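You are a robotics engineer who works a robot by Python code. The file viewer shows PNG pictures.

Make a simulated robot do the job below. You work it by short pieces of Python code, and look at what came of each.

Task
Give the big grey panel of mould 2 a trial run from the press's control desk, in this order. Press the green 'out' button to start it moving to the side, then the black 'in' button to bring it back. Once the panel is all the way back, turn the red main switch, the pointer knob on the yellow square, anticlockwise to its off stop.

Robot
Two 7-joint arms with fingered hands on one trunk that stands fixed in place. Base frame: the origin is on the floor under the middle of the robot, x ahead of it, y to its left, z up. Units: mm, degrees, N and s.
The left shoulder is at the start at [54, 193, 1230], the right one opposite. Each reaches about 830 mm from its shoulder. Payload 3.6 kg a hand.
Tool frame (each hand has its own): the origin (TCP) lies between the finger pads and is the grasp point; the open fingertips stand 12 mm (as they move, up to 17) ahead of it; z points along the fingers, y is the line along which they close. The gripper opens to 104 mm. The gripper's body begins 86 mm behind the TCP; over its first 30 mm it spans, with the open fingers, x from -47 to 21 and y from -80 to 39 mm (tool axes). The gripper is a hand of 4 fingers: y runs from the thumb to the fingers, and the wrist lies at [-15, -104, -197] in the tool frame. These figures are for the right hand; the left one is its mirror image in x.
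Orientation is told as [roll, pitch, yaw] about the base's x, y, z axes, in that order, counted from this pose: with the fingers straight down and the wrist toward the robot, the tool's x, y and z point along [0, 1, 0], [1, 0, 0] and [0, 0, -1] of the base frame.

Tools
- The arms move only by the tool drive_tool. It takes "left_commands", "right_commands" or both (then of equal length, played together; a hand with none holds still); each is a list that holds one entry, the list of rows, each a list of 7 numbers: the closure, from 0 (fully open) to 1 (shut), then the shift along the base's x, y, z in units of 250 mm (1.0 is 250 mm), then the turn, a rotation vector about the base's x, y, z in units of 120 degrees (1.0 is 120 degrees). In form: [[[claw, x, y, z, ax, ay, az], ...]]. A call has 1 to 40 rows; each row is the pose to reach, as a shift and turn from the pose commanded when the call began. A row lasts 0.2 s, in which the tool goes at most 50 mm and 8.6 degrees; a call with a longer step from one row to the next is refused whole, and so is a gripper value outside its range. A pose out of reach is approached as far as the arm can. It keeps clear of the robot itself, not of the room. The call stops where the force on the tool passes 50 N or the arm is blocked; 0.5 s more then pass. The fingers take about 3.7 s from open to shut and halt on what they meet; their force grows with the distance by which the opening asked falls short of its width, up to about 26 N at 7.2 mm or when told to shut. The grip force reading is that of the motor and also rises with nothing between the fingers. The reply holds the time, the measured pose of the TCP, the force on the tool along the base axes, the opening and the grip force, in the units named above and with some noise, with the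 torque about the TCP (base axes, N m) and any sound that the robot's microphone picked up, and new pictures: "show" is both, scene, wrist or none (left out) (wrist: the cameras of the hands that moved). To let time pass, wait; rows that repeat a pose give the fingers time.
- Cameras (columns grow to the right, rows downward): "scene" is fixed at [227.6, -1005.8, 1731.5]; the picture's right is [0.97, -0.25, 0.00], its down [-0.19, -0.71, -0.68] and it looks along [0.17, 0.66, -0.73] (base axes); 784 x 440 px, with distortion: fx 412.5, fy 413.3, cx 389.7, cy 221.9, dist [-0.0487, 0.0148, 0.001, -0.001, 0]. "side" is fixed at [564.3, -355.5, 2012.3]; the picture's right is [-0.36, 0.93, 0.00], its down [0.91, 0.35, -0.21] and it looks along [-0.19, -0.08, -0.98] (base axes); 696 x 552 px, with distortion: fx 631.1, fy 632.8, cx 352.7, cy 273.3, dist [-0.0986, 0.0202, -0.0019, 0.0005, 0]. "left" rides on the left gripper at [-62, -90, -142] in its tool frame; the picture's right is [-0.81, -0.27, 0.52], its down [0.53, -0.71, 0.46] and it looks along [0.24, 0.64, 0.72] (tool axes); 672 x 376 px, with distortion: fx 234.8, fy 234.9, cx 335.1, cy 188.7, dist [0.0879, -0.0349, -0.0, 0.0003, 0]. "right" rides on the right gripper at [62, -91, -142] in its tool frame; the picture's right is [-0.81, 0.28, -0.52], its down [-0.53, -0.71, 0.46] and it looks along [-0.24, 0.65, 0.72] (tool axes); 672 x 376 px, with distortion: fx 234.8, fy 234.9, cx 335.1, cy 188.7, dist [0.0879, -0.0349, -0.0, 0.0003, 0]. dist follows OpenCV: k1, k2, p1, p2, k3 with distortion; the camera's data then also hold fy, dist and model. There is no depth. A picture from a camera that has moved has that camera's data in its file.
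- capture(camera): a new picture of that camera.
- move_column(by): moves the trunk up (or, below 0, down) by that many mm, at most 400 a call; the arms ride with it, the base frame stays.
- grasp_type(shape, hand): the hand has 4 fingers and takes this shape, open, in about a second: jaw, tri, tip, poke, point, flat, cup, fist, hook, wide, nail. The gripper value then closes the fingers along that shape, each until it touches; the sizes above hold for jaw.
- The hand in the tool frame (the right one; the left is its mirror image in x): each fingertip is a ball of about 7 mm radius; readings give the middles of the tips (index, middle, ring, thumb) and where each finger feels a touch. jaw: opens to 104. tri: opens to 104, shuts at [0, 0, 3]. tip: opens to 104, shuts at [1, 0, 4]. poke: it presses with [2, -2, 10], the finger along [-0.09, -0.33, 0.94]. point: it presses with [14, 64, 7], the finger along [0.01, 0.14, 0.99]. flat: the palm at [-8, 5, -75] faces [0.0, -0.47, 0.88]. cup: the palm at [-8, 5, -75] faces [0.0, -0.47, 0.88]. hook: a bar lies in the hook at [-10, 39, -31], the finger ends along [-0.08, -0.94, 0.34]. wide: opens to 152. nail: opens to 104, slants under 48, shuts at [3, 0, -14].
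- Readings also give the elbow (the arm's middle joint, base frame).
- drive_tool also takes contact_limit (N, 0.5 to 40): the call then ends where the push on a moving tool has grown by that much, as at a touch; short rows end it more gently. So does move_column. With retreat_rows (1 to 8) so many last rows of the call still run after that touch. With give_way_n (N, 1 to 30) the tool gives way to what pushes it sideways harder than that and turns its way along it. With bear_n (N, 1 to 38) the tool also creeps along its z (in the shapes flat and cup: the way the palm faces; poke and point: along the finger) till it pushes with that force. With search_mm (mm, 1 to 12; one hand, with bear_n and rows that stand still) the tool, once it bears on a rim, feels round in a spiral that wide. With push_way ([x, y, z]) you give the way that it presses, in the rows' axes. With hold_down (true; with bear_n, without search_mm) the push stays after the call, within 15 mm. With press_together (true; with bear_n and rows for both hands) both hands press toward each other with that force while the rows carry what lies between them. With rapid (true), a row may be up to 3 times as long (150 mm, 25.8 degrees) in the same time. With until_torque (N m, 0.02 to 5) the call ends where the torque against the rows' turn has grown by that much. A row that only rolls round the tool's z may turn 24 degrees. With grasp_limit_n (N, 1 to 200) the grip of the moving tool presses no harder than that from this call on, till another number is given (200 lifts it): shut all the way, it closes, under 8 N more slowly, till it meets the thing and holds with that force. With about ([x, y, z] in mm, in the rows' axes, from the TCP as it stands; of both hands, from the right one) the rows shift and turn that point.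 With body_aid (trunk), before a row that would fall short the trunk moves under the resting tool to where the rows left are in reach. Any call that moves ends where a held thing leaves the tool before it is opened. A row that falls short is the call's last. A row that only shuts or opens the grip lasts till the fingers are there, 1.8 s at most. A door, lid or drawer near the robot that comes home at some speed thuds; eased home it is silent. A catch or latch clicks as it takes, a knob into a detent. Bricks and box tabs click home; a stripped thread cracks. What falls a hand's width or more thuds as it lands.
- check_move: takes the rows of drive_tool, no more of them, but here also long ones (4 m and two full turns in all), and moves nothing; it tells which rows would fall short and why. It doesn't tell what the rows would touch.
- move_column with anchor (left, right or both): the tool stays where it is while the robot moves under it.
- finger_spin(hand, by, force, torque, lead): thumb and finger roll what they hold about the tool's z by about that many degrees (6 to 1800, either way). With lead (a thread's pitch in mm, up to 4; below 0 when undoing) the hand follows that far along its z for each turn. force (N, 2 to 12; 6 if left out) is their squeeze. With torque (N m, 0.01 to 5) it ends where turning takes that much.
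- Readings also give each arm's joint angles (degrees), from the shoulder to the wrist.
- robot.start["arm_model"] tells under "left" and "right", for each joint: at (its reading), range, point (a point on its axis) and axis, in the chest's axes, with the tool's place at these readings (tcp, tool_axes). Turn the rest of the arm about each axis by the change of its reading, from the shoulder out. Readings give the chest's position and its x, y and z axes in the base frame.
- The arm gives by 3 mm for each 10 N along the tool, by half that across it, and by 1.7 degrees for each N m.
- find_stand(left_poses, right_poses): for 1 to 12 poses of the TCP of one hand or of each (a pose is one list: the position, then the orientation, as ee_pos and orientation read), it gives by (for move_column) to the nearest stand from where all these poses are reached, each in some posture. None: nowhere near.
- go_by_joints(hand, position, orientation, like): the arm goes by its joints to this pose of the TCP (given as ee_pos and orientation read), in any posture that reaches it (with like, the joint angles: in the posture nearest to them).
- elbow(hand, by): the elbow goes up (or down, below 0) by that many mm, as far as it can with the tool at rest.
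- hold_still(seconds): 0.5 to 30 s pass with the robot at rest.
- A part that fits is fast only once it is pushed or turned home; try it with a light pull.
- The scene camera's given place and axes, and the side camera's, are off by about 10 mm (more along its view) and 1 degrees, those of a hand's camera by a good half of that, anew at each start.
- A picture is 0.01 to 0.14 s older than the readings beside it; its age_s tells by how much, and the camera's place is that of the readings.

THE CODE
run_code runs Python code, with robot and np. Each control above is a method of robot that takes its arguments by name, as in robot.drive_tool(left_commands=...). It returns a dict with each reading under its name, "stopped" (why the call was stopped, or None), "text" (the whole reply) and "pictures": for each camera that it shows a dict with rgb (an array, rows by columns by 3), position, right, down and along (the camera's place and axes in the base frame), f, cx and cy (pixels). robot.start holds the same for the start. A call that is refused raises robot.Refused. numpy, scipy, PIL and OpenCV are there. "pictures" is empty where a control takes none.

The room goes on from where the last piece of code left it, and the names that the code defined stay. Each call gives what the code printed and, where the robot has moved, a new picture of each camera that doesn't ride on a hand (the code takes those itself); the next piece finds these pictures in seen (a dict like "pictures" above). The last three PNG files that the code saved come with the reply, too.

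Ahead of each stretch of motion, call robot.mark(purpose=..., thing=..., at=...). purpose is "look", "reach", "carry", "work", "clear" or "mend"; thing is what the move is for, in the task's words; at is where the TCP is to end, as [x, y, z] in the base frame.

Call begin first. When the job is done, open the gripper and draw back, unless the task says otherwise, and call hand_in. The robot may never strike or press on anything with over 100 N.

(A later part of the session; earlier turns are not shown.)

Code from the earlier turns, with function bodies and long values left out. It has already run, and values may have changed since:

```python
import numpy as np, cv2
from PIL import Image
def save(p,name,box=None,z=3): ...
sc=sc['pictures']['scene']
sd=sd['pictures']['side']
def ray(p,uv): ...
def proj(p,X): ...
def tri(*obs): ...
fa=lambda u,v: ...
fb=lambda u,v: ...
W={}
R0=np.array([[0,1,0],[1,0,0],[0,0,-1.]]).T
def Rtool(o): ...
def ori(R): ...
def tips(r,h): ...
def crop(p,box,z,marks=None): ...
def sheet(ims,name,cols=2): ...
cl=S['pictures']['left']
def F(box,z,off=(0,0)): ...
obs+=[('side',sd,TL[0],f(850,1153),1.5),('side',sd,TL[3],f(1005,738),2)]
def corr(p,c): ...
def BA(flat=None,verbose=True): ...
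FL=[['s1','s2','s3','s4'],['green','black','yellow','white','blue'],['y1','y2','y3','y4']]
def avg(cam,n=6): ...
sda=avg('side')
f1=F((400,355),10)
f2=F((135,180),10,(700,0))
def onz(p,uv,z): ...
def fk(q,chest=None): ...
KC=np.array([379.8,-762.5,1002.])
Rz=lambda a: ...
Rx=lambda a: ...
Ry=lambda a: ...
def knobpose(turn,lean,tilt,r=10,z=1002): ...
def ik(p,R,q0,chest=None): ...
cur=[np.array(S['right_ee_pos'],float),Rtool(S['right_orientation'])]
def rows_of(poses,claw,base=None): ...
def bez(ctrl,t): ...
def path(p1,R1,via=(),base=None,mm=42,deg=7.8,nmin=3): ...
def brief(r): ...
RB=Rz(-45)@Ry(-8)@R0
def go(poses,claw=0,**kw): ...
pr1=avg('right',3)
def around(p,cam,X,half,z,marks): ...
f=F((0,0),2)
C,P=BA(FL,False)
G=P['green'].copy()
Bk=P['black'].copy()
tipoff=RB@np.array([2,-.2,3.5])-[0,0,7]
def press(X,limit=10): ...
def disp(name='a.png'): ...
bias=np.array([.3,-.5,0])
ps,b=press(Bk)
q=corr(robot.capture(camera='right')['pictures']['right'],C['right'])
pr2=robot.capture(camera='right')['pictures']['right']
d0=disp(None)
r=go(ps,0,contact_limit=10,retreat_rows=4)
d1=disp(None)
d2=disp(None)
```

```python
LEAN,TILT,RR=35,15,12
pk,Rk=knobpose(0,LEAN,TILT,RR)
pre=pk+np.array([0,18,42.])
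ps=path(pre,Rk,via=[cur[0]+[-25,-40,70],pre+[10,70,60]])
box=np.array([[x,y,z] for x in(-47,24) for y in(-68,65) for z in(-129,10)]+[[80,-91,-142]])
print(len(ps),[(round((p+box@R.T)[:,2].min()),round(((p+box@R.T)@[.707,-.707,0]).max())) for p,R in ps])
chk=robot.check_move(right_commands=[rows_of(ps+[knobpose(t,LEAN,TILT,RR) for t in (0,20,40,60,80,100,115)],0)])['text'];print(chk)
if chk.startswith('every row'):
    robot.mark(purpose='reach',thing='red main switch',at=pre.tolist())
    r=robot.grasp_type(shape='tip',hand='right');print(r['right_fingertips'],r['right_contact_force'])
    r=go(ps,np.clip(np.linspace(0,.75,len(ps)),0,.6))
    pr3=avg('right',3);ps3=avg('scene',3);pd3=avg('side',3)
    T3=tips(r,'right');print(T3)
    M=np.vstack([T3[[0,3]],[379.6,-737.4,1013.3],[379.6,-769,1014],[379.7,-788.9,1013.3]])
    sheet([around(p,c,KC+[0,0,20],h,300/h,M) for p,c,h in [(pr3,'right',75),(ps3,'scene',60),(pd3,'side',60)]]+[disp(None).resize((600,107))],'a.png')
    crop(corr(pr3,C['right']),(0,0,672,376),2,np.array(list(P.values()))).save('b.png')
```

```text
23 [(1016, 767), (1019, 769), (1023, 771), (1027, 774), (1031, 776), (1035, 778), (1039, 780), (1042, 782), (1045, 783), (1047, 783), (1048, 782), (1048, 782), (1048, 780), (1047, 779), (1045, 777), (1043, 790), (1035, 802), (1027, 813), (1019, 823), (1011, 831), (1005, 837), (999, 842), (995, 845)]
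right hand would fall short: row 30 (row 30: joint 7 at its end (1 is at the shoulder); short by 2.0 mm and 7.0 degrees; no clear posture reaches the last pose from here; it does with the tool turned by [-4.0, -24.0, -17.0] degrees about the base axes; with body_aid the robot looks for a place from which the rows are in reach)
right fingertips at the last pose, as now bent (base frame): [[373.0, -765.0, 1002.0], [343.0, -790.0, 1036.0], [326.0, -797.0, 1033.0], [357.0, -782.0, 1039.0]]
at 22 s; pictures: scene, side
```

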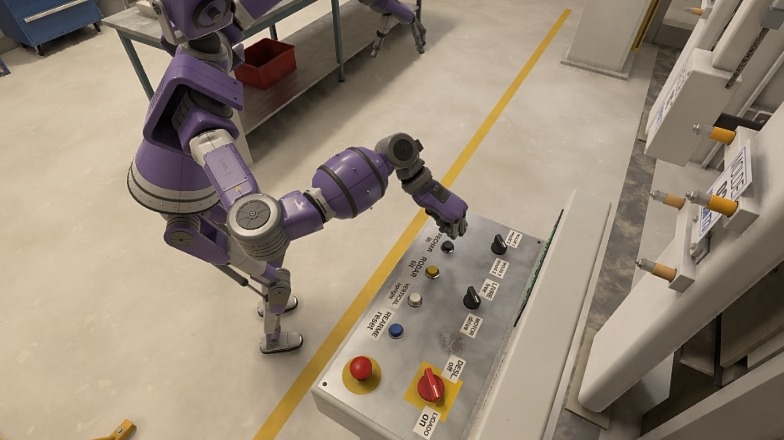

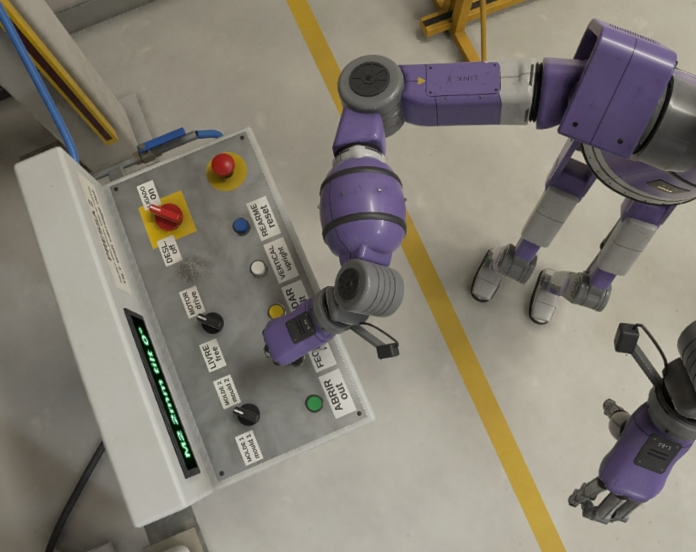

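```python
q0=np.array(r['right_joint angles'])
for l0,l1,tl in [(35,35,15),(35,35,10),(38,20,10),(35,10,12),(40,40,8),(35,20,15)]:
    pk,Rk=knobpose(0,l0,tl,12);pre=pk+np.array([0,18,42.])
    ps=path(pre,Rk,via=[cur[0]+[-25,-40,70],pre+[10,70,60]])
    tr=[knobpose(t,l0+(l1-l0)*min(t/90,1),tl,12) for t in range(0,121,10)]
    print(l0,l1,tl,len(ps),robot.check_move(right_commands=[rows_of(ps+tr,0)])['text'].split('\n')[0][:200])
    q=q0.copy()
    for p,R in ps: q,e=ik(p,R,q)
    for i,(p,R) in enumerate(tr):
        q,e=ik(p,R,q)
        if i%2==0: print('   ',i*10,q.round(),round(e,1),fk(q)[2][3].round())
disp()
```

```text
35 35 15 23 right hand would fall short: row 36 (row 36: joint 7 at its end (1 is at the shoulder); short by 3.0 mm and 12.0 degrees; no clear posture reaches the last pose from here; it does with the tool turned
    0 [  72.   67.  -34.   51. -153.  101.  -22.] 0.0 [ 177. -473. 1160.]
    20 [  55.   82.  -34.   70. -136.   87.  -26.] 0.0 [ 107. -500. 1194.]
    40 [  48.   96.  -45.   78. -123.   62.  -34.] 0.0 [  67. -505. 1253.]
    60 [  48.  103.  -55.   77. -110.   39.  -53.] 0.0 [  49. -502. 1282.]
    80 [  58.  102.  -66.   67.  -80.   28. -102.] 0.0 [  41. -504. 1271.]
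    100 [  71.   94.  -72.   46.  -47.   40. -157.] 0.0 [  65. -506. 1234.]
    120 [  28.   76.   22.   36.  -90.   67. -172.] 33.7 [  88. -499. 1171.]
35 35 10 23 right hand would fall short: row 36 (row 36: joint 7 at its end (1 is at the shoulder); short by 2.0 mm and 9.0 degrees; the last pose is in reach with the trunk moved by -50.0 mm; with body_aid the r
    0 [  79.   61.  -35.   42. -162.  102.  -26.] 0.0 [ 206. -458. 1160.]
    20 [  58.   77.  -32.   66. -145.   93.  -29.] 0.0 [ 126. -493. 1175.]
    40 [  47.   93.  -41.   77. -129.   70.  -32.] 0.0 [  76. -506. 1238.]
    60 [  46.  103.  -52.   79. -119.   45.  -45.] 0.0 [  53. -503. 1280.]
    80 [ 49. 104. -61.  73. -96.  25. -82.] 0.0 [  43. -502. 1285.]
    100 [  71.   98.  -76.   56.  -52.   31. -148.] 0.0 [  47. -506. 1247.]
    120 [ 170.   98. -146.   43.  -66.   53. -172.] 24.5 [  61. -504. 1194.]
38 20 10 23 every row is in reach
    0 [  76.   62.  -35.   45. -162.  103.  -23.] 0.0 [ 199. -461. 1155.]
    20 [  59.   76.  -32.   65. -145.   94.  -30.] 0.0 [ 129. -492. 1174.]
    40 [  49.   89.  -36.   72. -128.   75.  -41.] 0.0 [  85. -505. 1223.]
    60 [  47.   97.  -43.   72. -114.   58.  -62.] 0.0 [  67. -505. 1256.]
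    80 [ 49.  98. -46.  65. -99.  48. -95.] 0.0 [  64. -505. 1258.]
    100 [  53.   94.  -46.   53.  -82.   47. -134.] 0.0 [  73. -506. 1241.]
    120 [  56.   81.  -20.   33.  -90.   62. -172.] 4.2 [ 110. -500. 1198.]
35 10 12 23 every row is in reach
    0 [  76.   63.  -34.   46. -159.  102.  -25.] 0.0 [ 194. -465. 1159.]
    20 [  61.   76.  -31.   61. -142.   94.  -36.] 0.0 [ 133. -491. 1175.]
    40 [  53.   85.  -32.   65. -127.   81.  -53.] 0.0 [  98. -502. 1207.]
    60 [  51.   89.  -33.   62. -116.   71.  -78.] 0.0 [  88. -505. 1222.]
    80 [  54.   86.  -31.   54. -113.   68. -108.] 0.0 [  96. -503. 1213.]
    100 [  61.   82.  -28.   44. -111.   67. -138.] 0.0 [ 111. -500. 1203.]
    120 [  93.   78.  -63.   27.  -93.   64. -172.] 1.1 [ 142. -494. 1214.]
40 40 8 24 right hand would fall short: row 37 (row 37: joint 7 at its end (1 is at the shoulder); short by 2.0 mm and 10.0 degrees; the last pose is in reach with the trunk moved by -50.0 mm; with body_aid the 
    0 [  78.   61.  -37.   43. -164.  103.  -21.] 0.0 [ 207. -456. 1154.]
    20 [  58.   77.  -36.   69. -147.   93.  -23.] 0.0 [ 124. -493. 1175.]
    40 [  48.   94.  -45.   81. -134.   70.  -24.] 0.0 [  74. -506. 1240.]
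    60 [  46.  104.  -56.   83. -130.   42.  -32.] 0.0 [  50. -502. 1284.]
    80 [  39.  107.  -60.   77. -111.   15.  -58.] 0.0 [  49. -498. 1302.]
    100 [  -3.  112.  -48.   59. -127.  -26.  -32.] 0.0 [ 113. -491. 1308.]
    120 [ -66.  104.   -1.   16. -131.  -60.  -25.] 3.7 [ 133. -495. 1204.]
35 20 15 23 right hand would fall short: row 36 (row 36: joint 7 at its end (1 is at the shoulder); short by 4.0 mm and 7.0 degrees; no clear posture reaches the last pose from here; it does with the tool turned 
    0 [  72.   67.  -34.   51. -153.  101.  -22.] 0.0 [ 177. -473. 1160.]
    20 [  57.   80.  -33.   66. -136.   89.  -31.] 0.0 [ 115. -498. 1188.]
    40 [  50.   92.  -39.   71. -120.   70.  -46.] 0.0 [  79. -505. 1234.]
    60 [  49.   97.  -44.   68. -106.   56.  -71.] 0.0 [  67. -505. 1254.]
    80 [  52.   95.  -45.   58.  -92.   51. -106.] 0.0 [  70. -506. 1246.]
    100 [  59.   87.  -39.   42.  -86.   58. -143.] 0.0 [  94. -504. 1217.]
    120 [  66.   81.  -29.   31.  -90.   66. -172.] 18.0 [ 118. -499. 1202.]
at 22 s; pictures: scene, side, a.png
```

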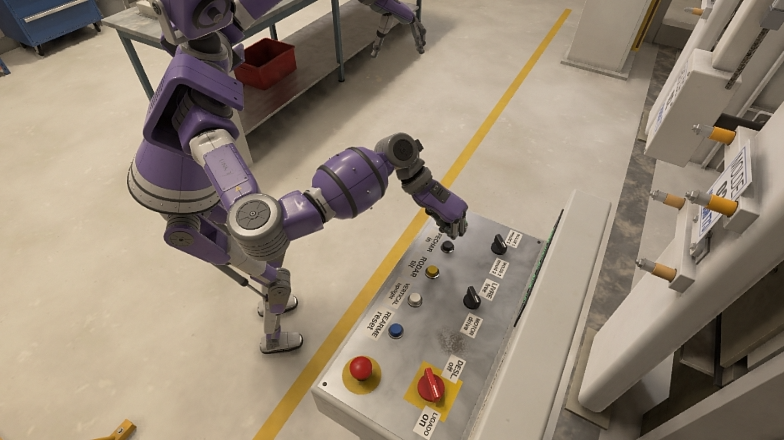

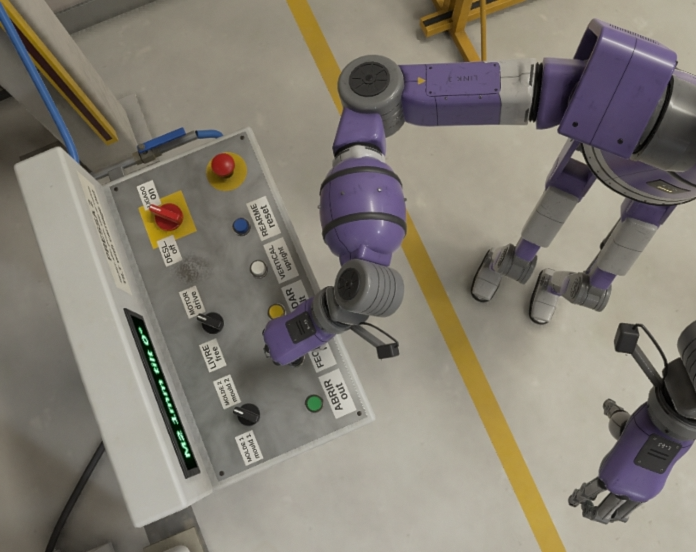

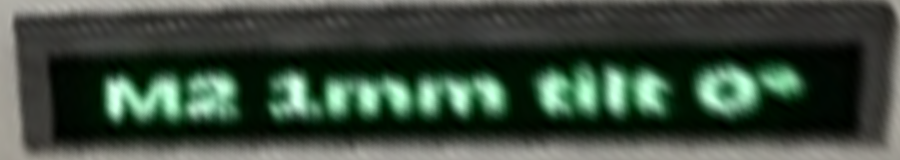

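```python
LEAN,L1,TILT,RR=36,18,11,12
pk,Rk=knobpose(0,LEAN,TILT,RR)
pre=pk+np.array([0,18,42.])
ps=path(pre,Rk,via=[cur[0]+[-25,-40,70],pre+[10,70,60]])
robot.mark(purpose='reach',thing='red main switch',at=pre.tolist())
r=robot.grasp_type(shape='tip',hand='right');print(r['right_fingertips'],r['right_contact_force'])
r=go(ps,np.clip(np.linspace(0,.75,len(ps)),0,.6))
pr3=avg('right',3);ps3=avg('scene',3);pd3=avg('side',3)
T3=tips(r,'right');print(T3)
KM=np.array([[379.6,-737.4,1013.3],[379.6,-769,1014],[379.7,-788.9,1013.3]])
M=np.vstack([T3[[0,3]],KM])
sheet([around(p,c,KC+[0,0,20],h,300/h,M) for p,c,h in [(pr3,'right',75),(ps3,'scene',60),(pd3,'side',60)]]+[disp(None).resize((600,107))],'a.png')
crop(corr(pr3,C['right']),(0,0,672,376),2,np.array(list(P.values()))).save('b.png')
```

```text
[[-0.3, 57.5, 2.9], [-9.1, -3.8, -47.1], [-24.6, -6.8, -55.0], [0.1, -55.8, 2.5]] [-0.5, 0.0, 0.1]
time_s: 28.3
right_ee_pos: [380.3, -731.3, 1043.7]
right_orientation: [36.5, 9.1, -173.5]
right_contact_force: [-0.3, 1.1, -0.3]
right_moment: [0.02, -0.02, -0.02]
right_width: 42.7
right_finger_force: 0.0
right_shape: tip
right_fingertips: [[-0.5, 26.7, 4.5], [-9.1, -3.8, -47.1], [-24.6, -6.8, -55.0], [0.1, -28.7, 3.2]]
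right_joint angles: [89.2, 69.7, -57.6, 54.1, -144.7, 107.4, -17.9]
right_elbow: [181.0, -476.5, 1195.0]
right joints allow a turn about the tool's z of: [120.0, -80.0]
trunk travel left (down, up): [-459.0, 78.0]
chest position: [36.4, -0.4, 1238.7]
chest axes: [[0.9265, 0.0, -0.3763], [0.0, 1.0, 0.0], [0.3763, 0.0, 0.9265]]
cmd [ 379.8 -732.5 1044. ] [  36.5    8.9 -173.5]
[[ 354.97820639 -736.47454525 1035.61168436]
 [ 374.92939643 -696.35206855 1076.34136493]
 [ 376.38103893 -678.91678005 1073.9826685 ]
 [ 409.07605945 -730.01803554 1045.75790419]]
right (np.int64(228), np.int64(153), np.int64(378), np.int64(303))
scene (np.int64(372), np.int64(318), np.int64(492), np.int64(438))
side (np.int64(103), np.int64(150), np.int64(223), np.int64(270))
at 28 s; pictures: scene, side, a.png, b.png
```

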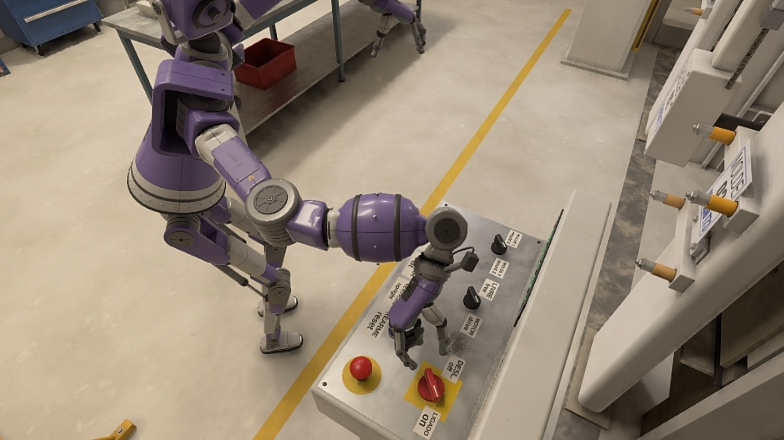

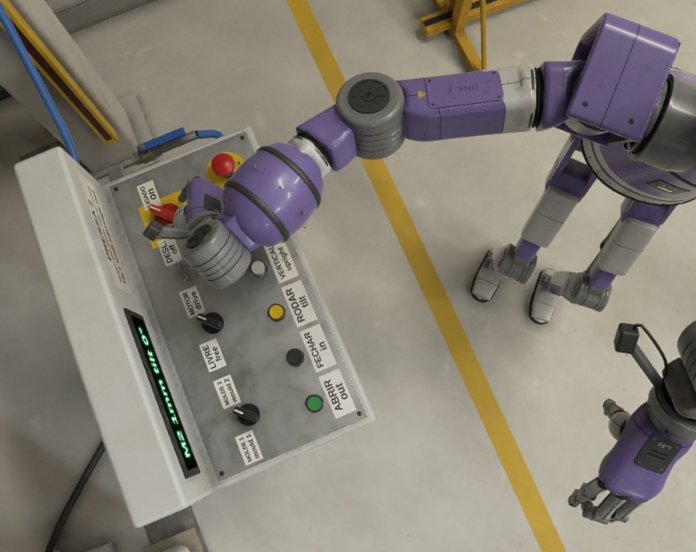

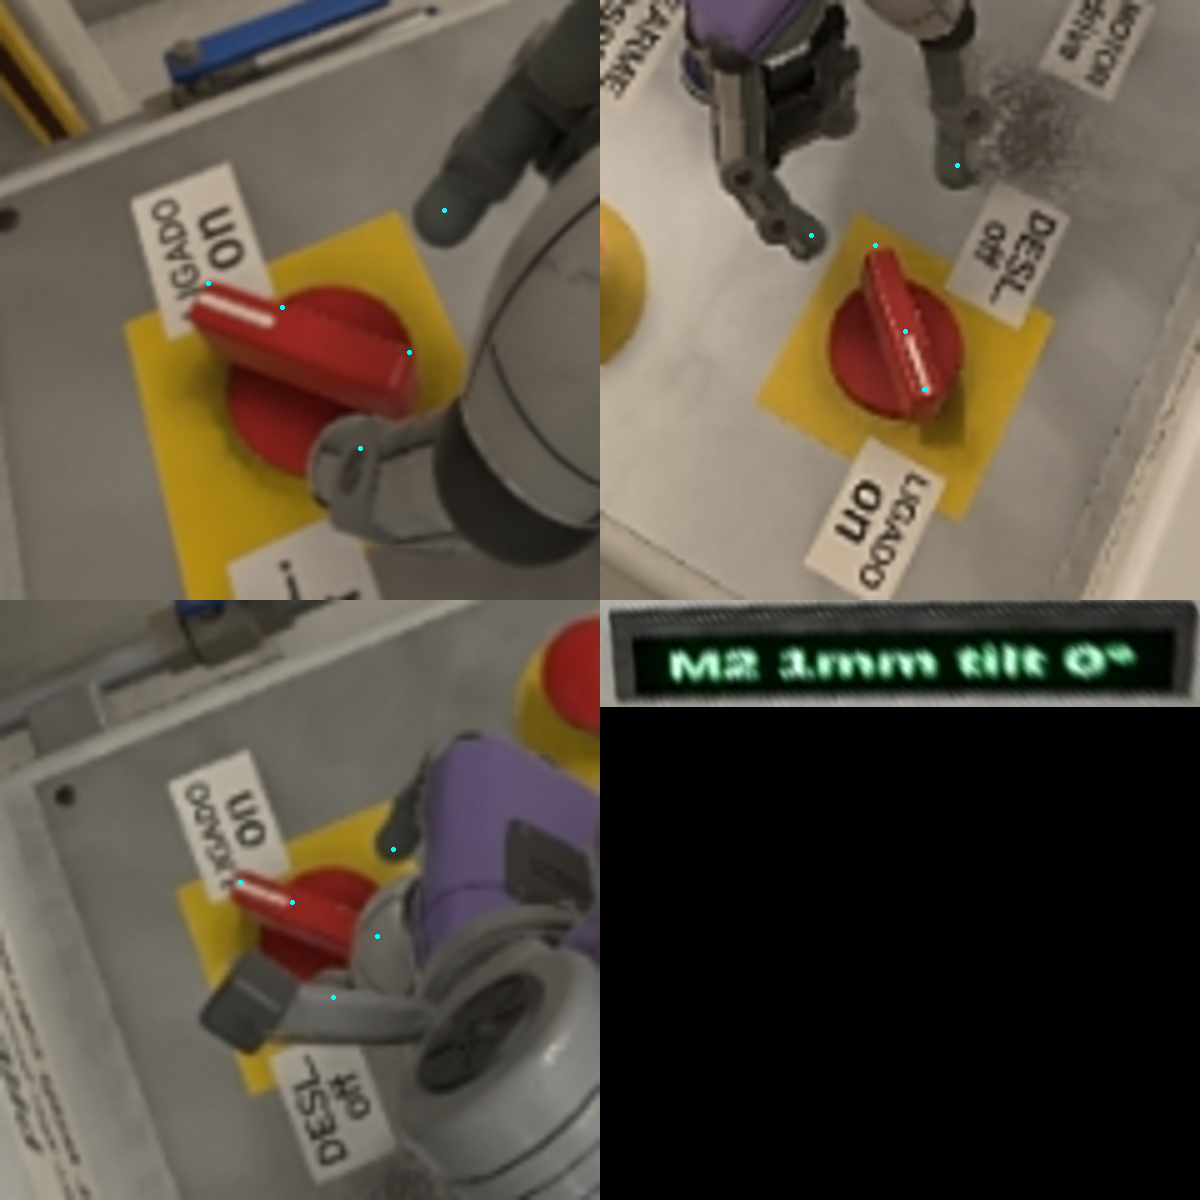

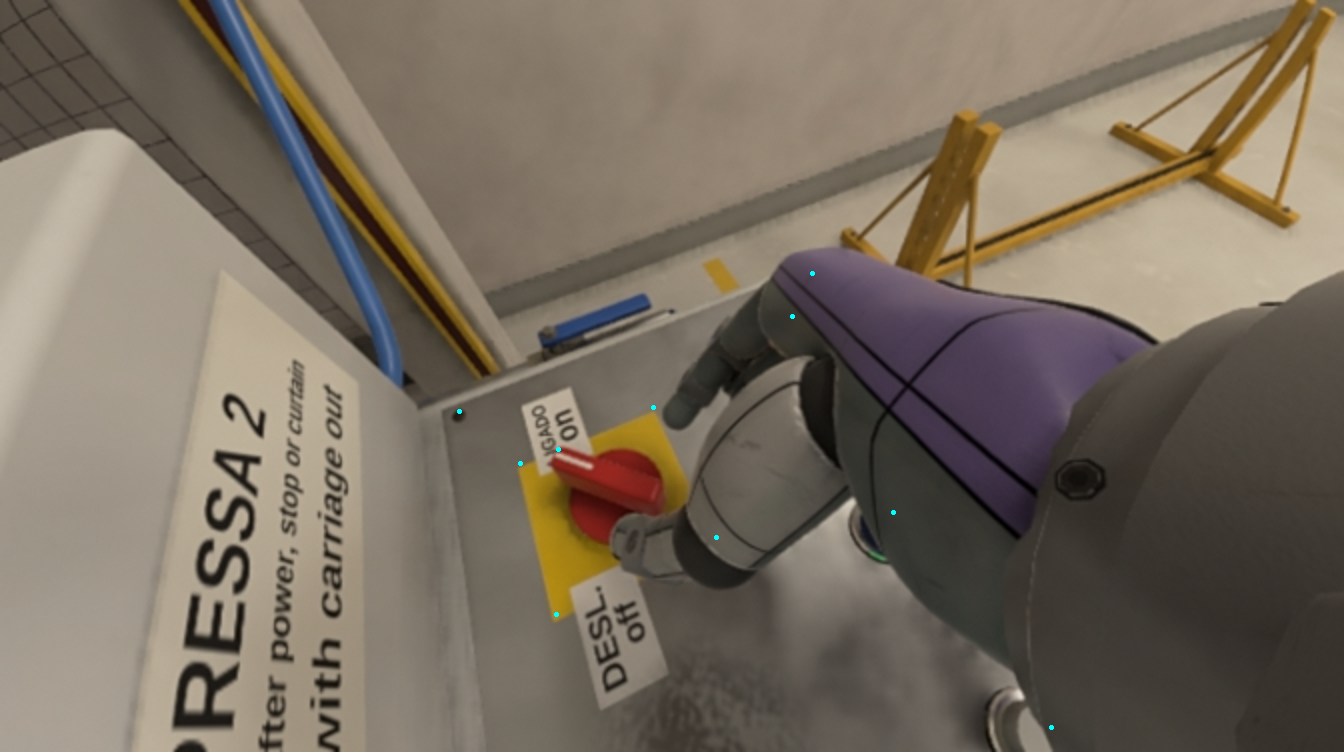

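```python
f=F((228,153),4)
for n_,a,b_,c_ in [('tail',(281,132),(1130,368),(401,368)),('w0',(340,303),(957,300),(274,322)),('w1',(374,420),(850,265),(202,297))]:
    W[n_]=np.array([380,-760,1013.])
    obs+=[('scene',sc,n_,f1(*a),.7),('side',sd,n_,f2(*b_),.7),('right',pr3,n_,f(*c_),.8)]
obs+=[('right',pr3,'y2',f(396,210),.8),('right',pr3,'y3',f(125,325),.8),('right',pr3,'s4',F((0,0),2)(458,415),.8),('right',pr3,'y4',F((0,0),2)(555,621),.8)]
obs+=[('right',pr3,T3[0],f(444,215),1.2),('scene',sc,T3[0],F((372,318),5,(600,0))(808,240),1),('scene',sc,T3[3],F((372,318),5,(600,0))(956,168),1),('side',sd,T3[0],F((103,150),5,(0,600))(394,842),1.2)]
obs+=[('right',pr2,'black',F((200,130),4)(427,473),.8),('right',pr2,'green',F((200,130),4)(72,272),.8)]
C,P=BA(FL+[['tail','w0','w1']],False)
for k in ['tail','w0','w1','y1','y2','y3','y4','estop','green']: print(k,P[k].round(1))
csc=corr(sc,C['scene']);csd=corr(sd,C['side']);c3=corr(pr3,C['right'])
D,e=tri((csc,f1(311,322)),(csd,f2(1037,368)),(c3,f(322,378)));print(D,e)
ring=np.array([[D[0]+23.5*np.cos(a),D[1]+23.5*np.sin(a),D[2]] for a in np.linspace(0,6.28,24)])
crop(c3,(248,193,358,303),7,np.vstack([ring,P['tail'],P['w0'],P['w1']])).save('a.png')
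pl=avg('left',3)
sheet([crop(cl,(240,0,440,130),3.5),crop(pl,(240,0,440,130),3.5),crop(sc,(600,40,784,180),3.5),crop(ps3,(600,40,784,180),3.5)],'b.png')
disp('c.png')
```

```text
tail [ 382.  -738.4 1013.5]
w0 [ 381.9 -770.1 1013.6]
w1 [ 381.9 -789.7 1013.4]
y1 [ 385.9 -710.1  979.7]
y2 [ 329.6 -767.   979.9]
y3 [ 385.5 -822.7  979.7]
y4 [ 441.9 -766.5  979.8]
estop [ 269.1 -706.2 1011.4]
green [ 577.3 -414.9  992.8]
[ 382.3284087  -763.21098961  987.05422342] [0.42314742941653033, 0.5152042681061844, 0.735178323708037]
at 28 s; pictures: a.png, b.png, c.png
```

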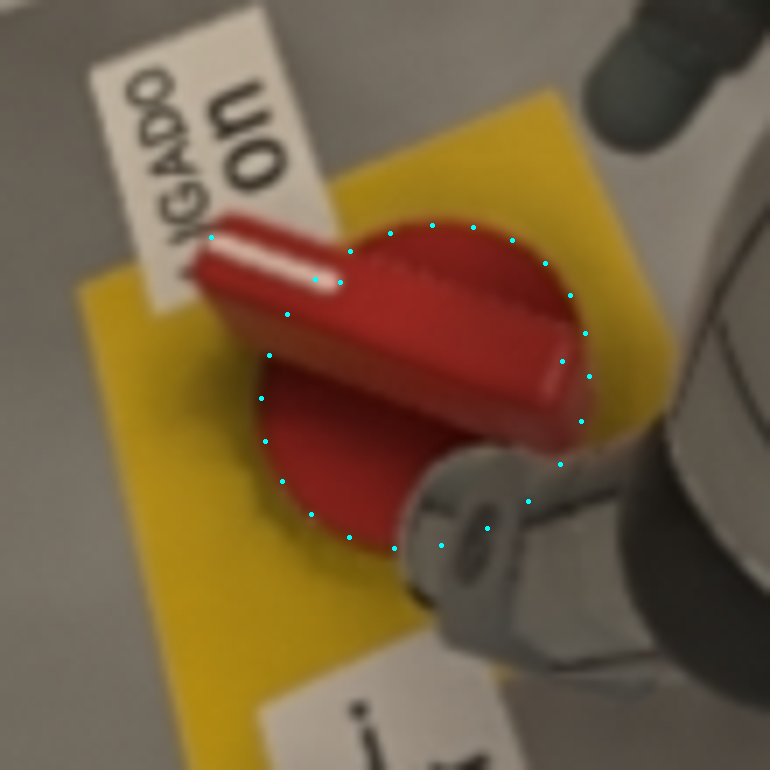

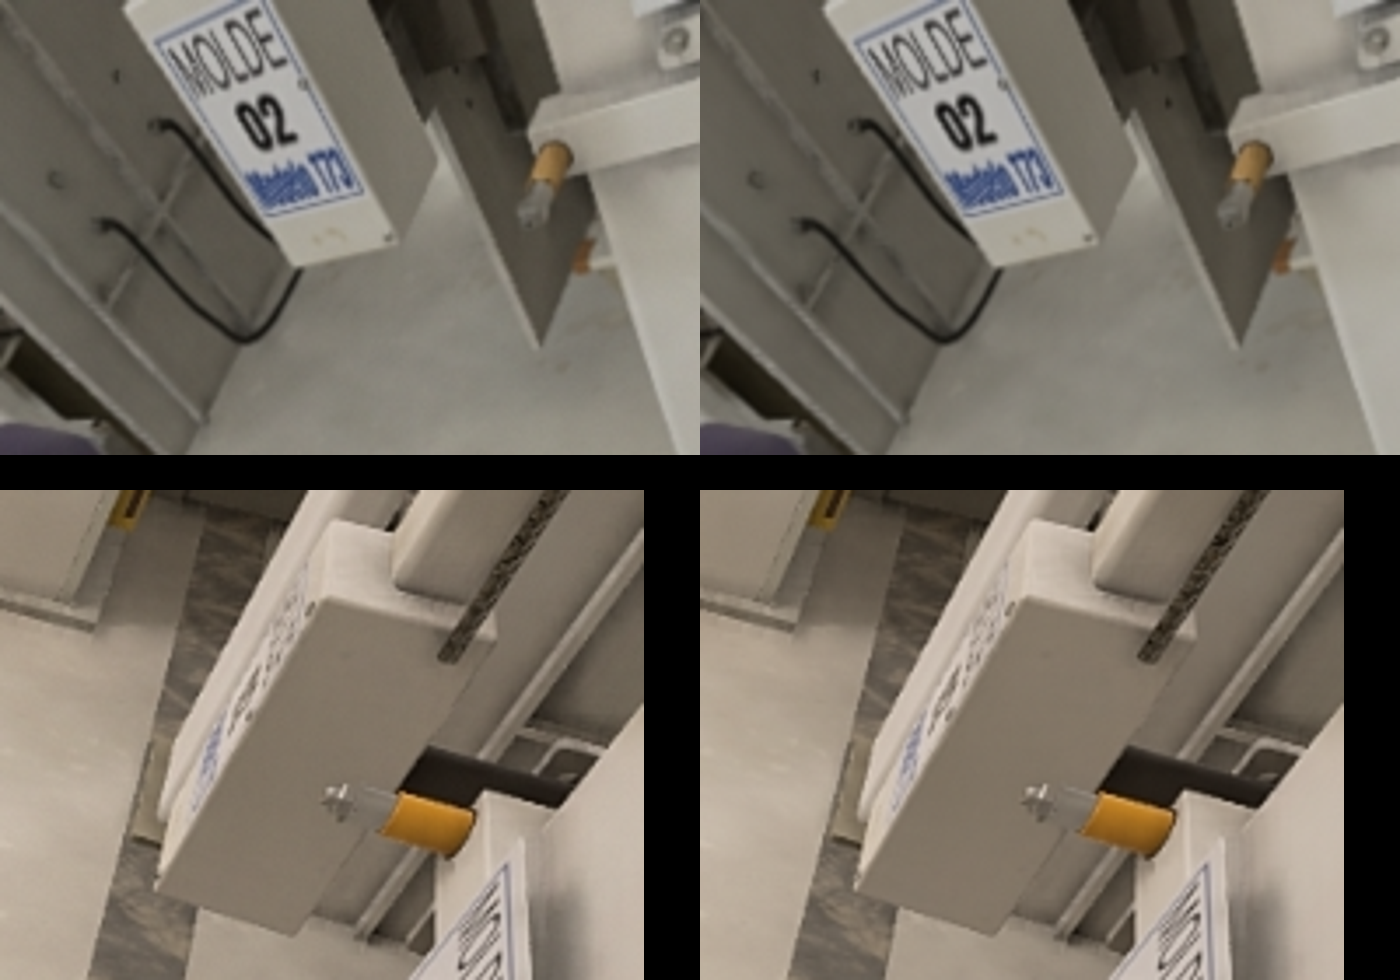

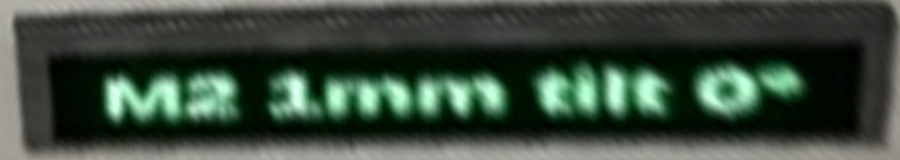

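```python
KC=np.array([382.0,-763.5,1002.])
PP=np.array([0,-.5,4.])
def kp(t,lean=None,r_=RR):
    lean=LEAN+(L1-LEAN)*min(t/90,1) if lean is None else lean
    p,R=knobpose(t,lean,TILT,r_,1002.5);return p-R@PP,R
pk,Rk=kp(0)
ps=path(pk,Rk,mm=8,nmin=7)
print(robot.check_move(right_commands=[rows_of(ps+[kp(t) for t in range(6,121,6)],.6)])['text'])
robot.mark(purpose='reach',thing='red main switch',at=pk.tolist())
r=go(ps,np.linspace(.6,.72,len(ps)),contact_limit=5)
if not r['stopped'] and 'touch' not in r['text']:
    r=go([(pk,Rk)],1,grasp_limit_n=16)
def look():
    a,b_,c=avg('right',2),avg('scene',2),avg('side',2)
    T=tips(r,'right');print(T[[0,3]].round(1))
    M=np.vstack([T[[0,3]],[KC[0],KC[1],1013.5]])
    sheet([around(p,c_,KC+[0,0,5],h,300/h,M) for p,c_,h in [(a,'right',75),(b_,'scene',50),(c,'side',50)]]+[disp(None).resize((600,107))],'a.png')
    return a,b_,c
L=look()
```

```text
every row is in reach
right fingertips at the last pose, as now bent (base frame): [[388.0, -792.0, 998.0], [355.0, -787.0, 1049.0], [339.0, -795.0, 1052.0], [357.0, -746.0, 1009.0]]
time_s: 30.7
right_ee_pos: [381.7, -748.7, 1006.0]
right_orientation: [36.5, 9.0, -173.4]
right_contact_force: [-0.5, 0.7, -0.4]
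right_moment: [0.03, 0.0, 0.03]
right_width: 24.5
right_finger_force: 0.1
right_shape: tip
right_fingertips: [[0.3, 20.9, 4.0], [-9.2, -3.6, -47.7], [-25.5, -6.4, -55.1], [0.2, -20.9, 3.1]]
right_joint angles: [87.0, 66.5, -58.4, 45.3, -144.9, 99.9, -18.6]
right_elbow: [193.4, -468.0, 1182.1]
right joints allow a turn about the tool's z of: [30.0, -70.0]
trunk travel left (down, up): [-459.0, 78.0]
chest position: [36.4, -0.4, 1238.7]
chest axes: [[0.9265, 0.0, -0.3762], [0.0, 1.0, 0.0], [0.3762, 0.0, 0.9265]]
cmd [ 380.7 -749.2 1005.6] [  36.5    8.9 -173.5]
time_s: 32.2
right_ee_pos: [381.3, -748.8, 1005.5]
right_orientation: [36.5, 8.8, -173.6]
right_contact_force: [-3.3, 2.8, 0.1]
right_mean force: [-1.24, 0.72, 0.0]
right_moment: [0.03, 0.04, -0.09]
right_width: 5.8
right_finger_force: 15.8
right_shape: tip
right_fingertips: [[2.7, 10.4, 5.1], [-8.6, -4.4, -52.3], [-24.8, -7.1, -59.9], [0.5, -12.8, 2.7]]
right_touch: [[2.8, 5.5, 4.8], -, -, [0.1, -7.0, 1.6]]
right_joint angles: [87.0, 66.3, -58.4, 45.0, -144.9, 100.0, -18.7]
right_elbow: [194.6, -468.2, 1180.0]
right joints allow a turn about the tool's z of: [30.0, -70.0]
trunk travel left (down, up): [-459.0, 78.0]
chest position: [36.1, -0.4, 1238.6]
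chest axes: [[0.9266, 0.0, -0.3761], [0.0, 1.0, 0.0], [0.3761, 0.0, 0.9266]]
cmd [ 380.7 -749.2 1005.6] [  36.5    8.9 -173.5]
[[ 372.  -755.1 1001.4]
 [ 394.4 -749.4 1005.6]]
right (np.int64(238), np.int64(149), np.int64(388), np.int64(299))
scene (np.int64(382), np.int64(333), np.int64(482), np.int64(433))
side (np.int64(115), np.int64(163), np.int64(215), np.int64(263))
at 32 s; pictures: scene, side, a.png
```

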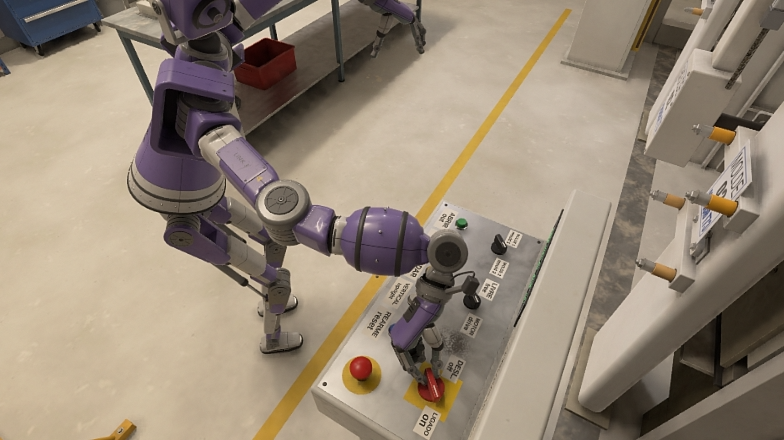

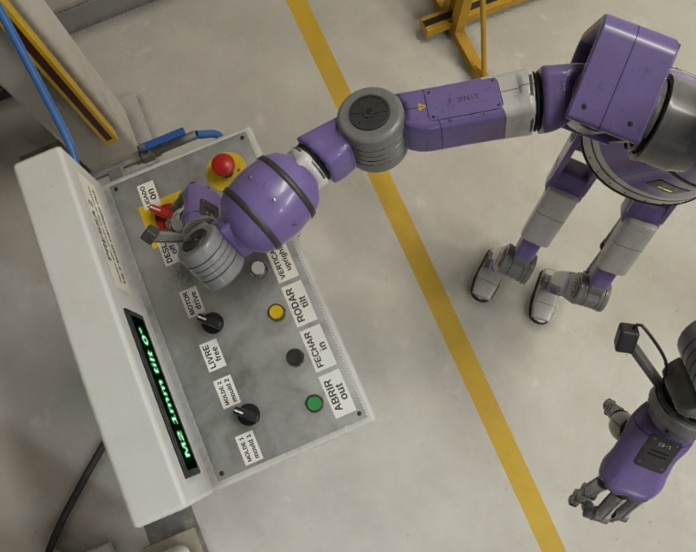

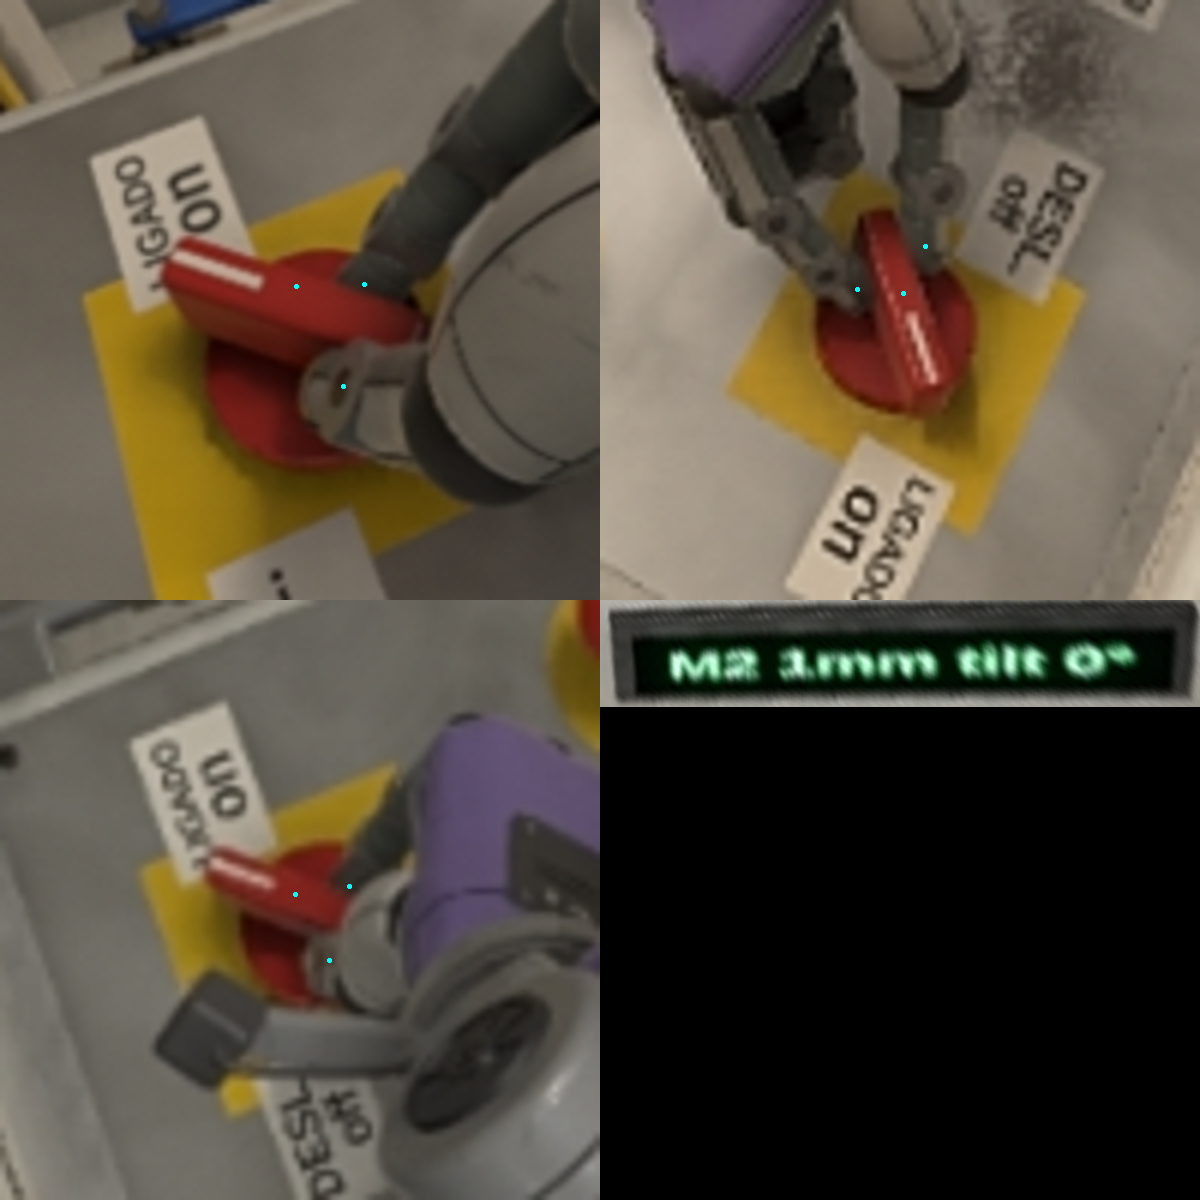

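```python
ts=[3,8,14,20,26,32,38,44,50,56,62,68,74,80,85,89,92,95]
ps=[kp(t) for t in ts]
robot.mark(purpose='work',thing='red main switch',at=ps[-1][0].tolist())
r=go(ps,1,contact_limit=22)
L=look()
```

```text
time_s: 36.1
right_ee_pos: [369.3, -766.6, 1007.7]
right_orientation: [18.7, 10.5, -82.1]
right_contact_force: [-3.2, 0.4, -0.4]
right_moment: [-0.04, -0.01, -0.13]
right_width: 5.5
right_finger_force: 15.9
right_shape: tip
right_fingertips: [[1.9, 8.4, 3.5], [-9.3, -2.7, -58.4], [-24.1, -3.6, -64.8], [-1.8, -14.2, 2.9]]
right_touch: [[2.0, 4.1, 4.8], -, -, [-1.8, -8.9, 2.3]]
right_joint angles: [71.9, 90.8, -57.2, 51.9, -93.9, 54.2, -126.0]
right_elbow: [80.7, -506.2, 1227.7]
right joints allow a turn about the tool's z of: [30.0, -20.0]
trunk travel left (down, up): [-459.0, 78.0]
chest position: [36.0, -0.6, 1238.6]
chest axes: [[0.9266, 0.0, -0.3759], [0.0, 1.0, 0.0002], [0.3759, -0.0002, 0.9266]]
heard: click
cmd [ 369.  -765.9 1006.1] [ 18.3  10.5 -81.6]
[[ 373.3 -773.9 1003.5]
 [ 366.5 -752.3 1007. ]]
right (np.int64(242), np.int64(150), np.int64(392), np.int64(300))
scene (np.int64(382), np.int64(333), np.int64(482), np.int64(433))
side (np.int64(115), np.int64(163), np.int64(215), np.int64(263))
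at 36 s; pictures: scene, side, a.png
```

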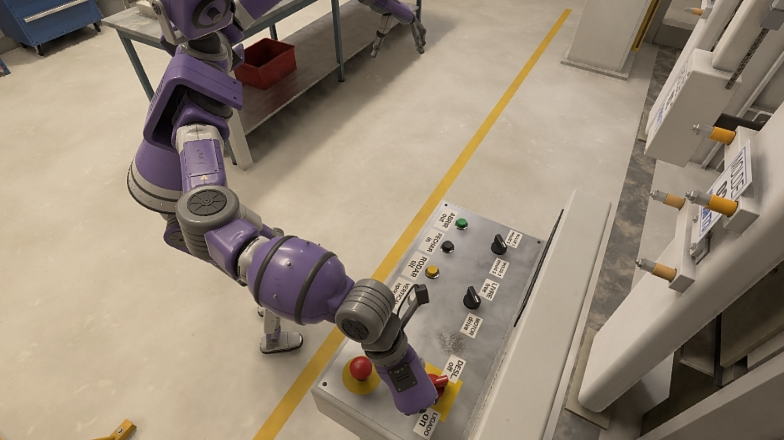

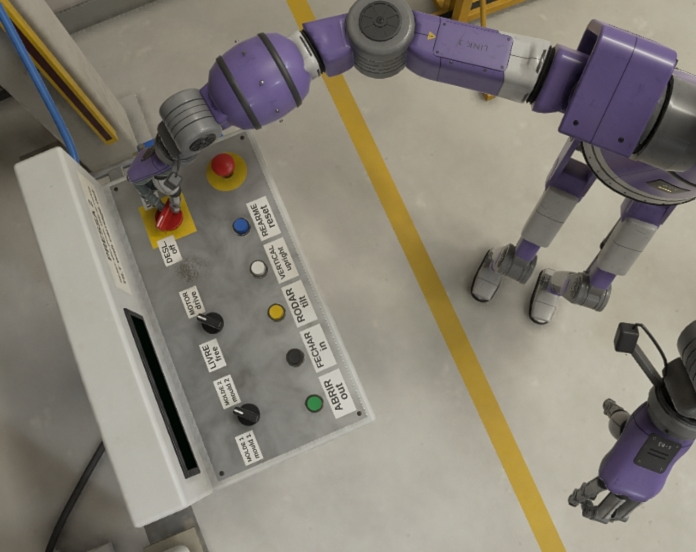

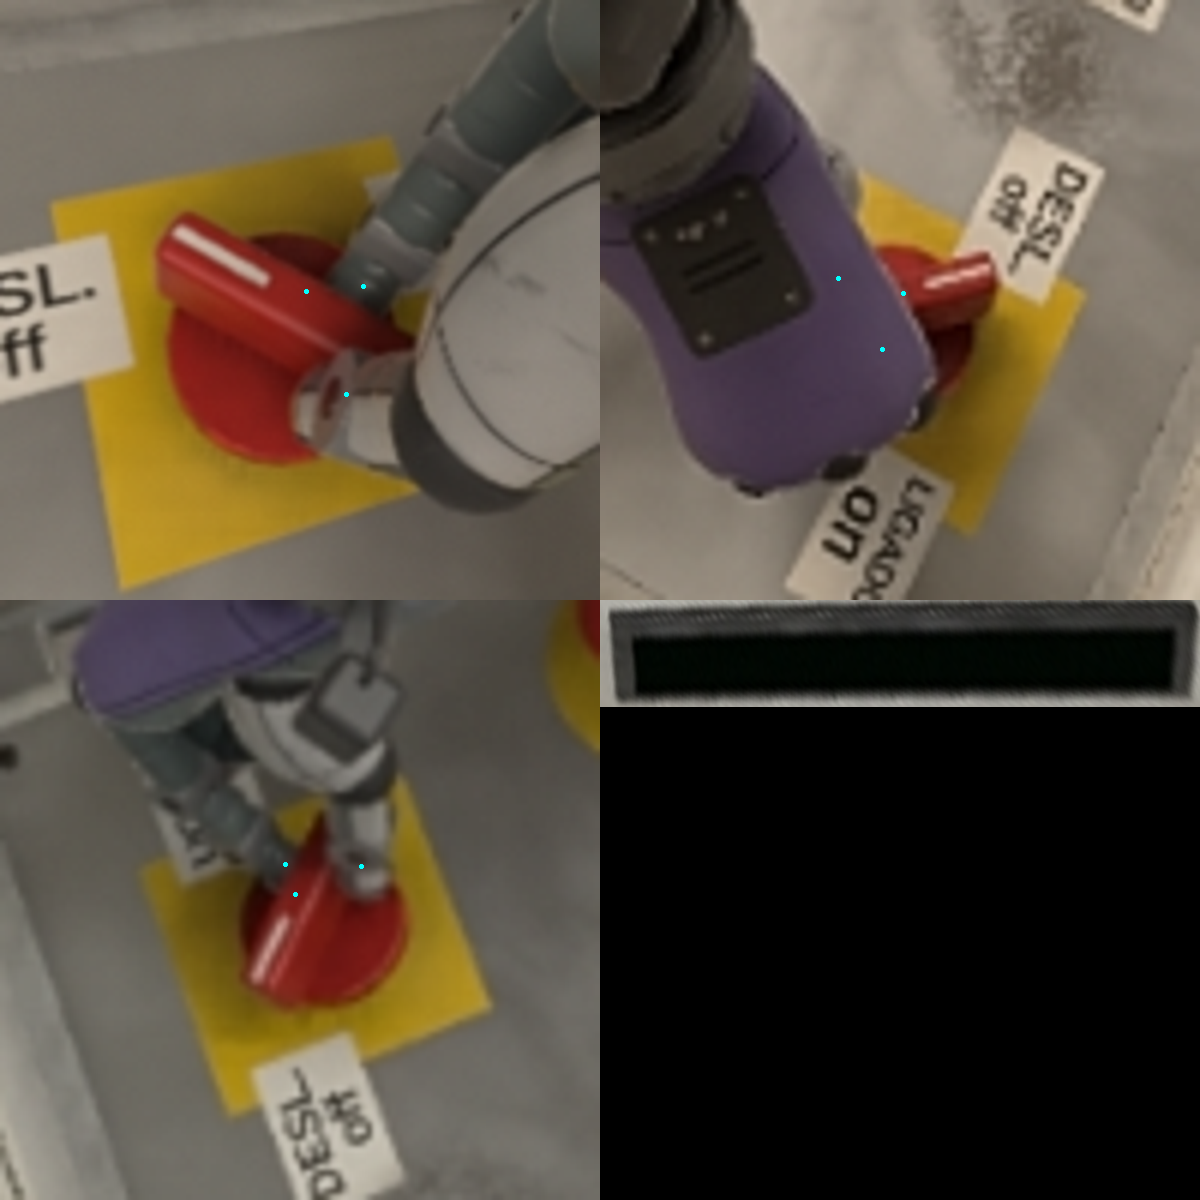

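```python
def topview(p,cam,z=1013.5,half=50,s=6):
    q=corr(p,C[cam]);g=(np.arange(2*half*s)+.5)/s-half
    X,Y=np.meshgrid(KC[0]+g,KC[1]-g)
    uv=proj(q,np.stack([X.ravel(),Y.ravel(),np.full(X.size,z)],1)).reshape(*X.shape,2).astype(np.float32)
    im=cv2.remap(p['rgb'],uv[...,0],uv[...,1],cv2.INTER_CUBIC)
    m=(im[...,2]>85)&(im[...,0]>120)&(np.hypot(X-KC[0],Y-KC[1])<29)
    n,lab,st,_=cv2.connectedComponentsWithStats(m.astype(np.uint8))
    for i in range(1,n):
        if st[i,4]>600:
            Q=np.stack([X[lab==i],Y[lab==i]],1);u,sv,vt=np.linalg.svd(Q-Q.mean(0),full_matrices=False)
            d=vt[0]*np.sign(vt[0]@(Q.mean(0)-KC[:2]))
            if sv[0]>3*sv[1]: print(cam,'angle',round(np.degrees(np.arctan2(d[1],d[0])),1),'mid',(Q.mean(0)-KC[:2]).round(1))
    return Image.fromarray(im)
sheet([topview(pr3,'right'),topview(L[0],'right'),topview(L[1],'scene'),topview(L[2],'side')],'a.png')
```

```text
right angle -0.5 mid [17.2  1.9]
right angle 108.8 mid [-26.5  -8.5]
scene angle 96.9 mid [-4.8 22.2]
scene angle 102.0 mid [-2.   3.3]
side angle -0.8 mid [16.5 -0.1]
at 36 s; pictures: a.png
```

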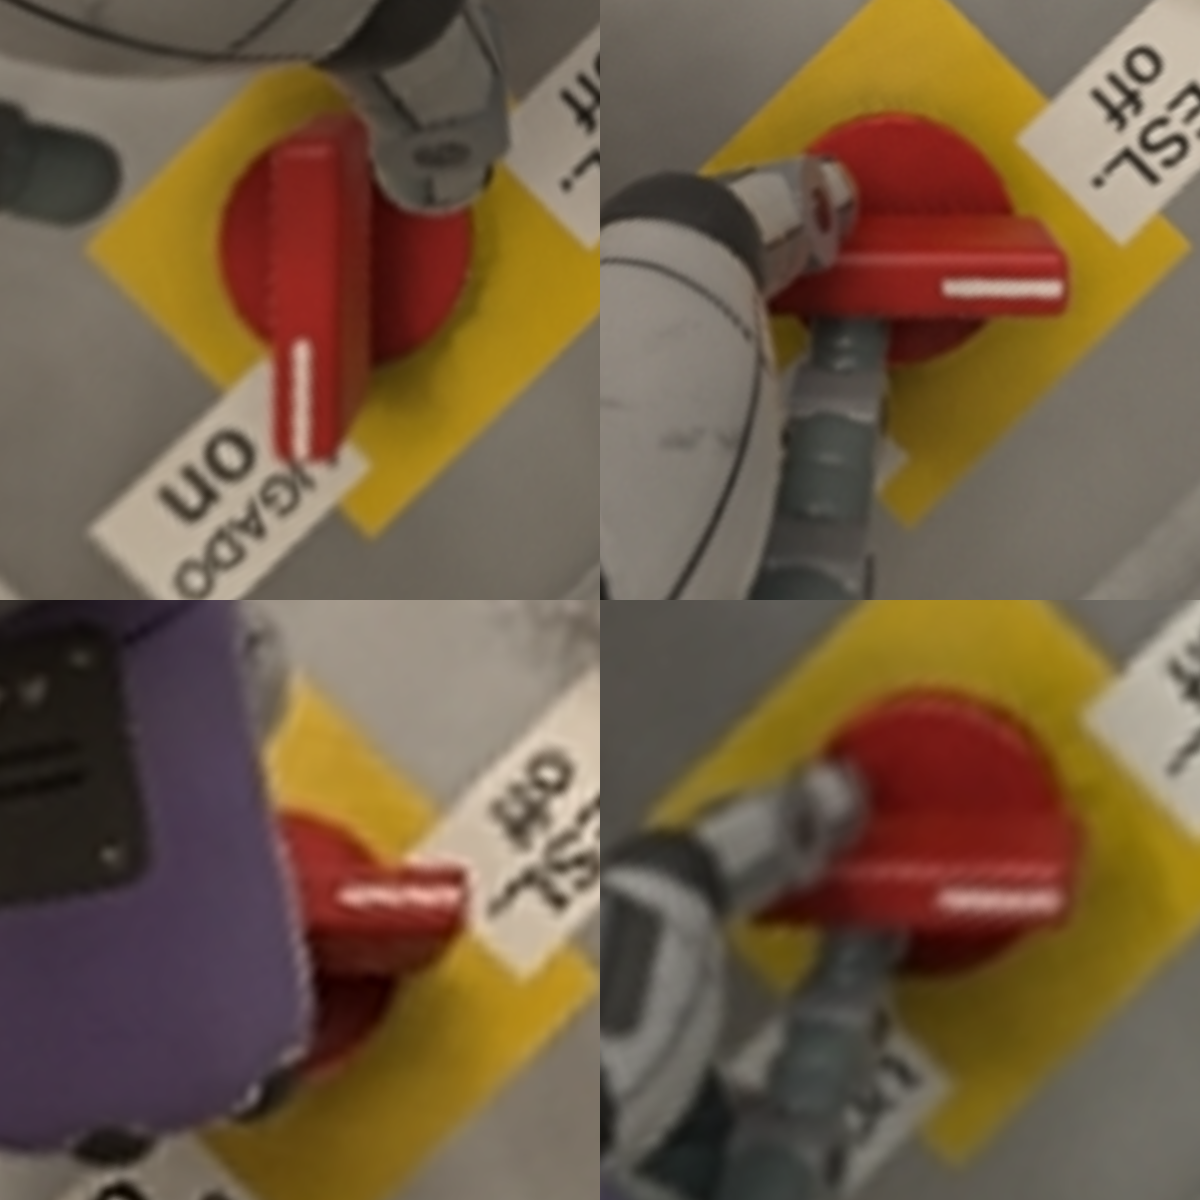

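```python
end=np.array([330,-520,1180.]);Re=Rz(-60)@R0
p0,Rc=cur[0].copy(),cur[1].copy()
ps=[(p0,Rc)]+path(end,Re,via=[p0+[-5,0,110],p0+[-20,60,170]],mm=38)
cl_=[.68]+list(np.clip(np.linspace(.8,-.2,len(ps)-1),0,.68))
chk=robot.check_move(right_commands=[rows_of(ps,cl_)])['text'];print(chk,len(ps))
if chk.startswith('every row'):
    robot.mark(purpose='clear',thing='red main switch',at=end.tolist())
    r=go(ps,cl_)
    a,b_=avg('scene',3),avg('side',3)
    sheet([topview(a,'scene'),topview(b_,'side'),crop(sc,(600,20,784,200),3.2),crop(a,(600,20,784,200),3.2)],'a.png')
    sheet([crop(sda,(80,110,400,510),2.2),crop(b_,(80,110,400,510),2.2)],'b.png')
```

```text
every row is in reach
right fingertips at the last pose, as now bent (base frame): [[337.0, -526.0, 1177.0], [322.0, -522.0, 1239.0], [307.0, -529.0, 1246.0], [322.0, -509.0, 1178.0]] 14
time_s: 40.4
right_ee_pos: [329.0, -520.8, 1179.7]
right_orientation: [0.2, 0.3, -60.3]
right_contact_force: [-0.5, 0.7, -0.4]
right_moment: [0.0, 0.01, -0.01]
right_width: 103.8
right_finger_force: 0.0
right_shape: tip
right_fingertips: [[0.6, 59.5, 2.3], [-9.1, -2.3, -46.3], [-25.2, -6.6, -56.3], [0.3, -60.2, 2.3]]
right_joint angles: [84.4, 107.8, -39.2, 118.9, -106.5, 96.1, -109.3]
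right_elbow: [-4.3, -494.4, 1286.8]
right joints allow a turn about the tool's z of: [20.0, -50.0]
trunk travel left (down, up): [-459.0, 78.0]
chest position: [36.6, -0.4, 1238.0]
chest axes: [[0.926, 0.0, -0.3774], [0.0, 1.0, 0.0], [0.3774, 0.0, 0.926]]
cmd [ 330. -520. 1180.] [  0.   0. -60.]
side angle -0.7 mid [16.4 -0.1]
at 40 s; pictures: scene, side, a.png, b.png
```

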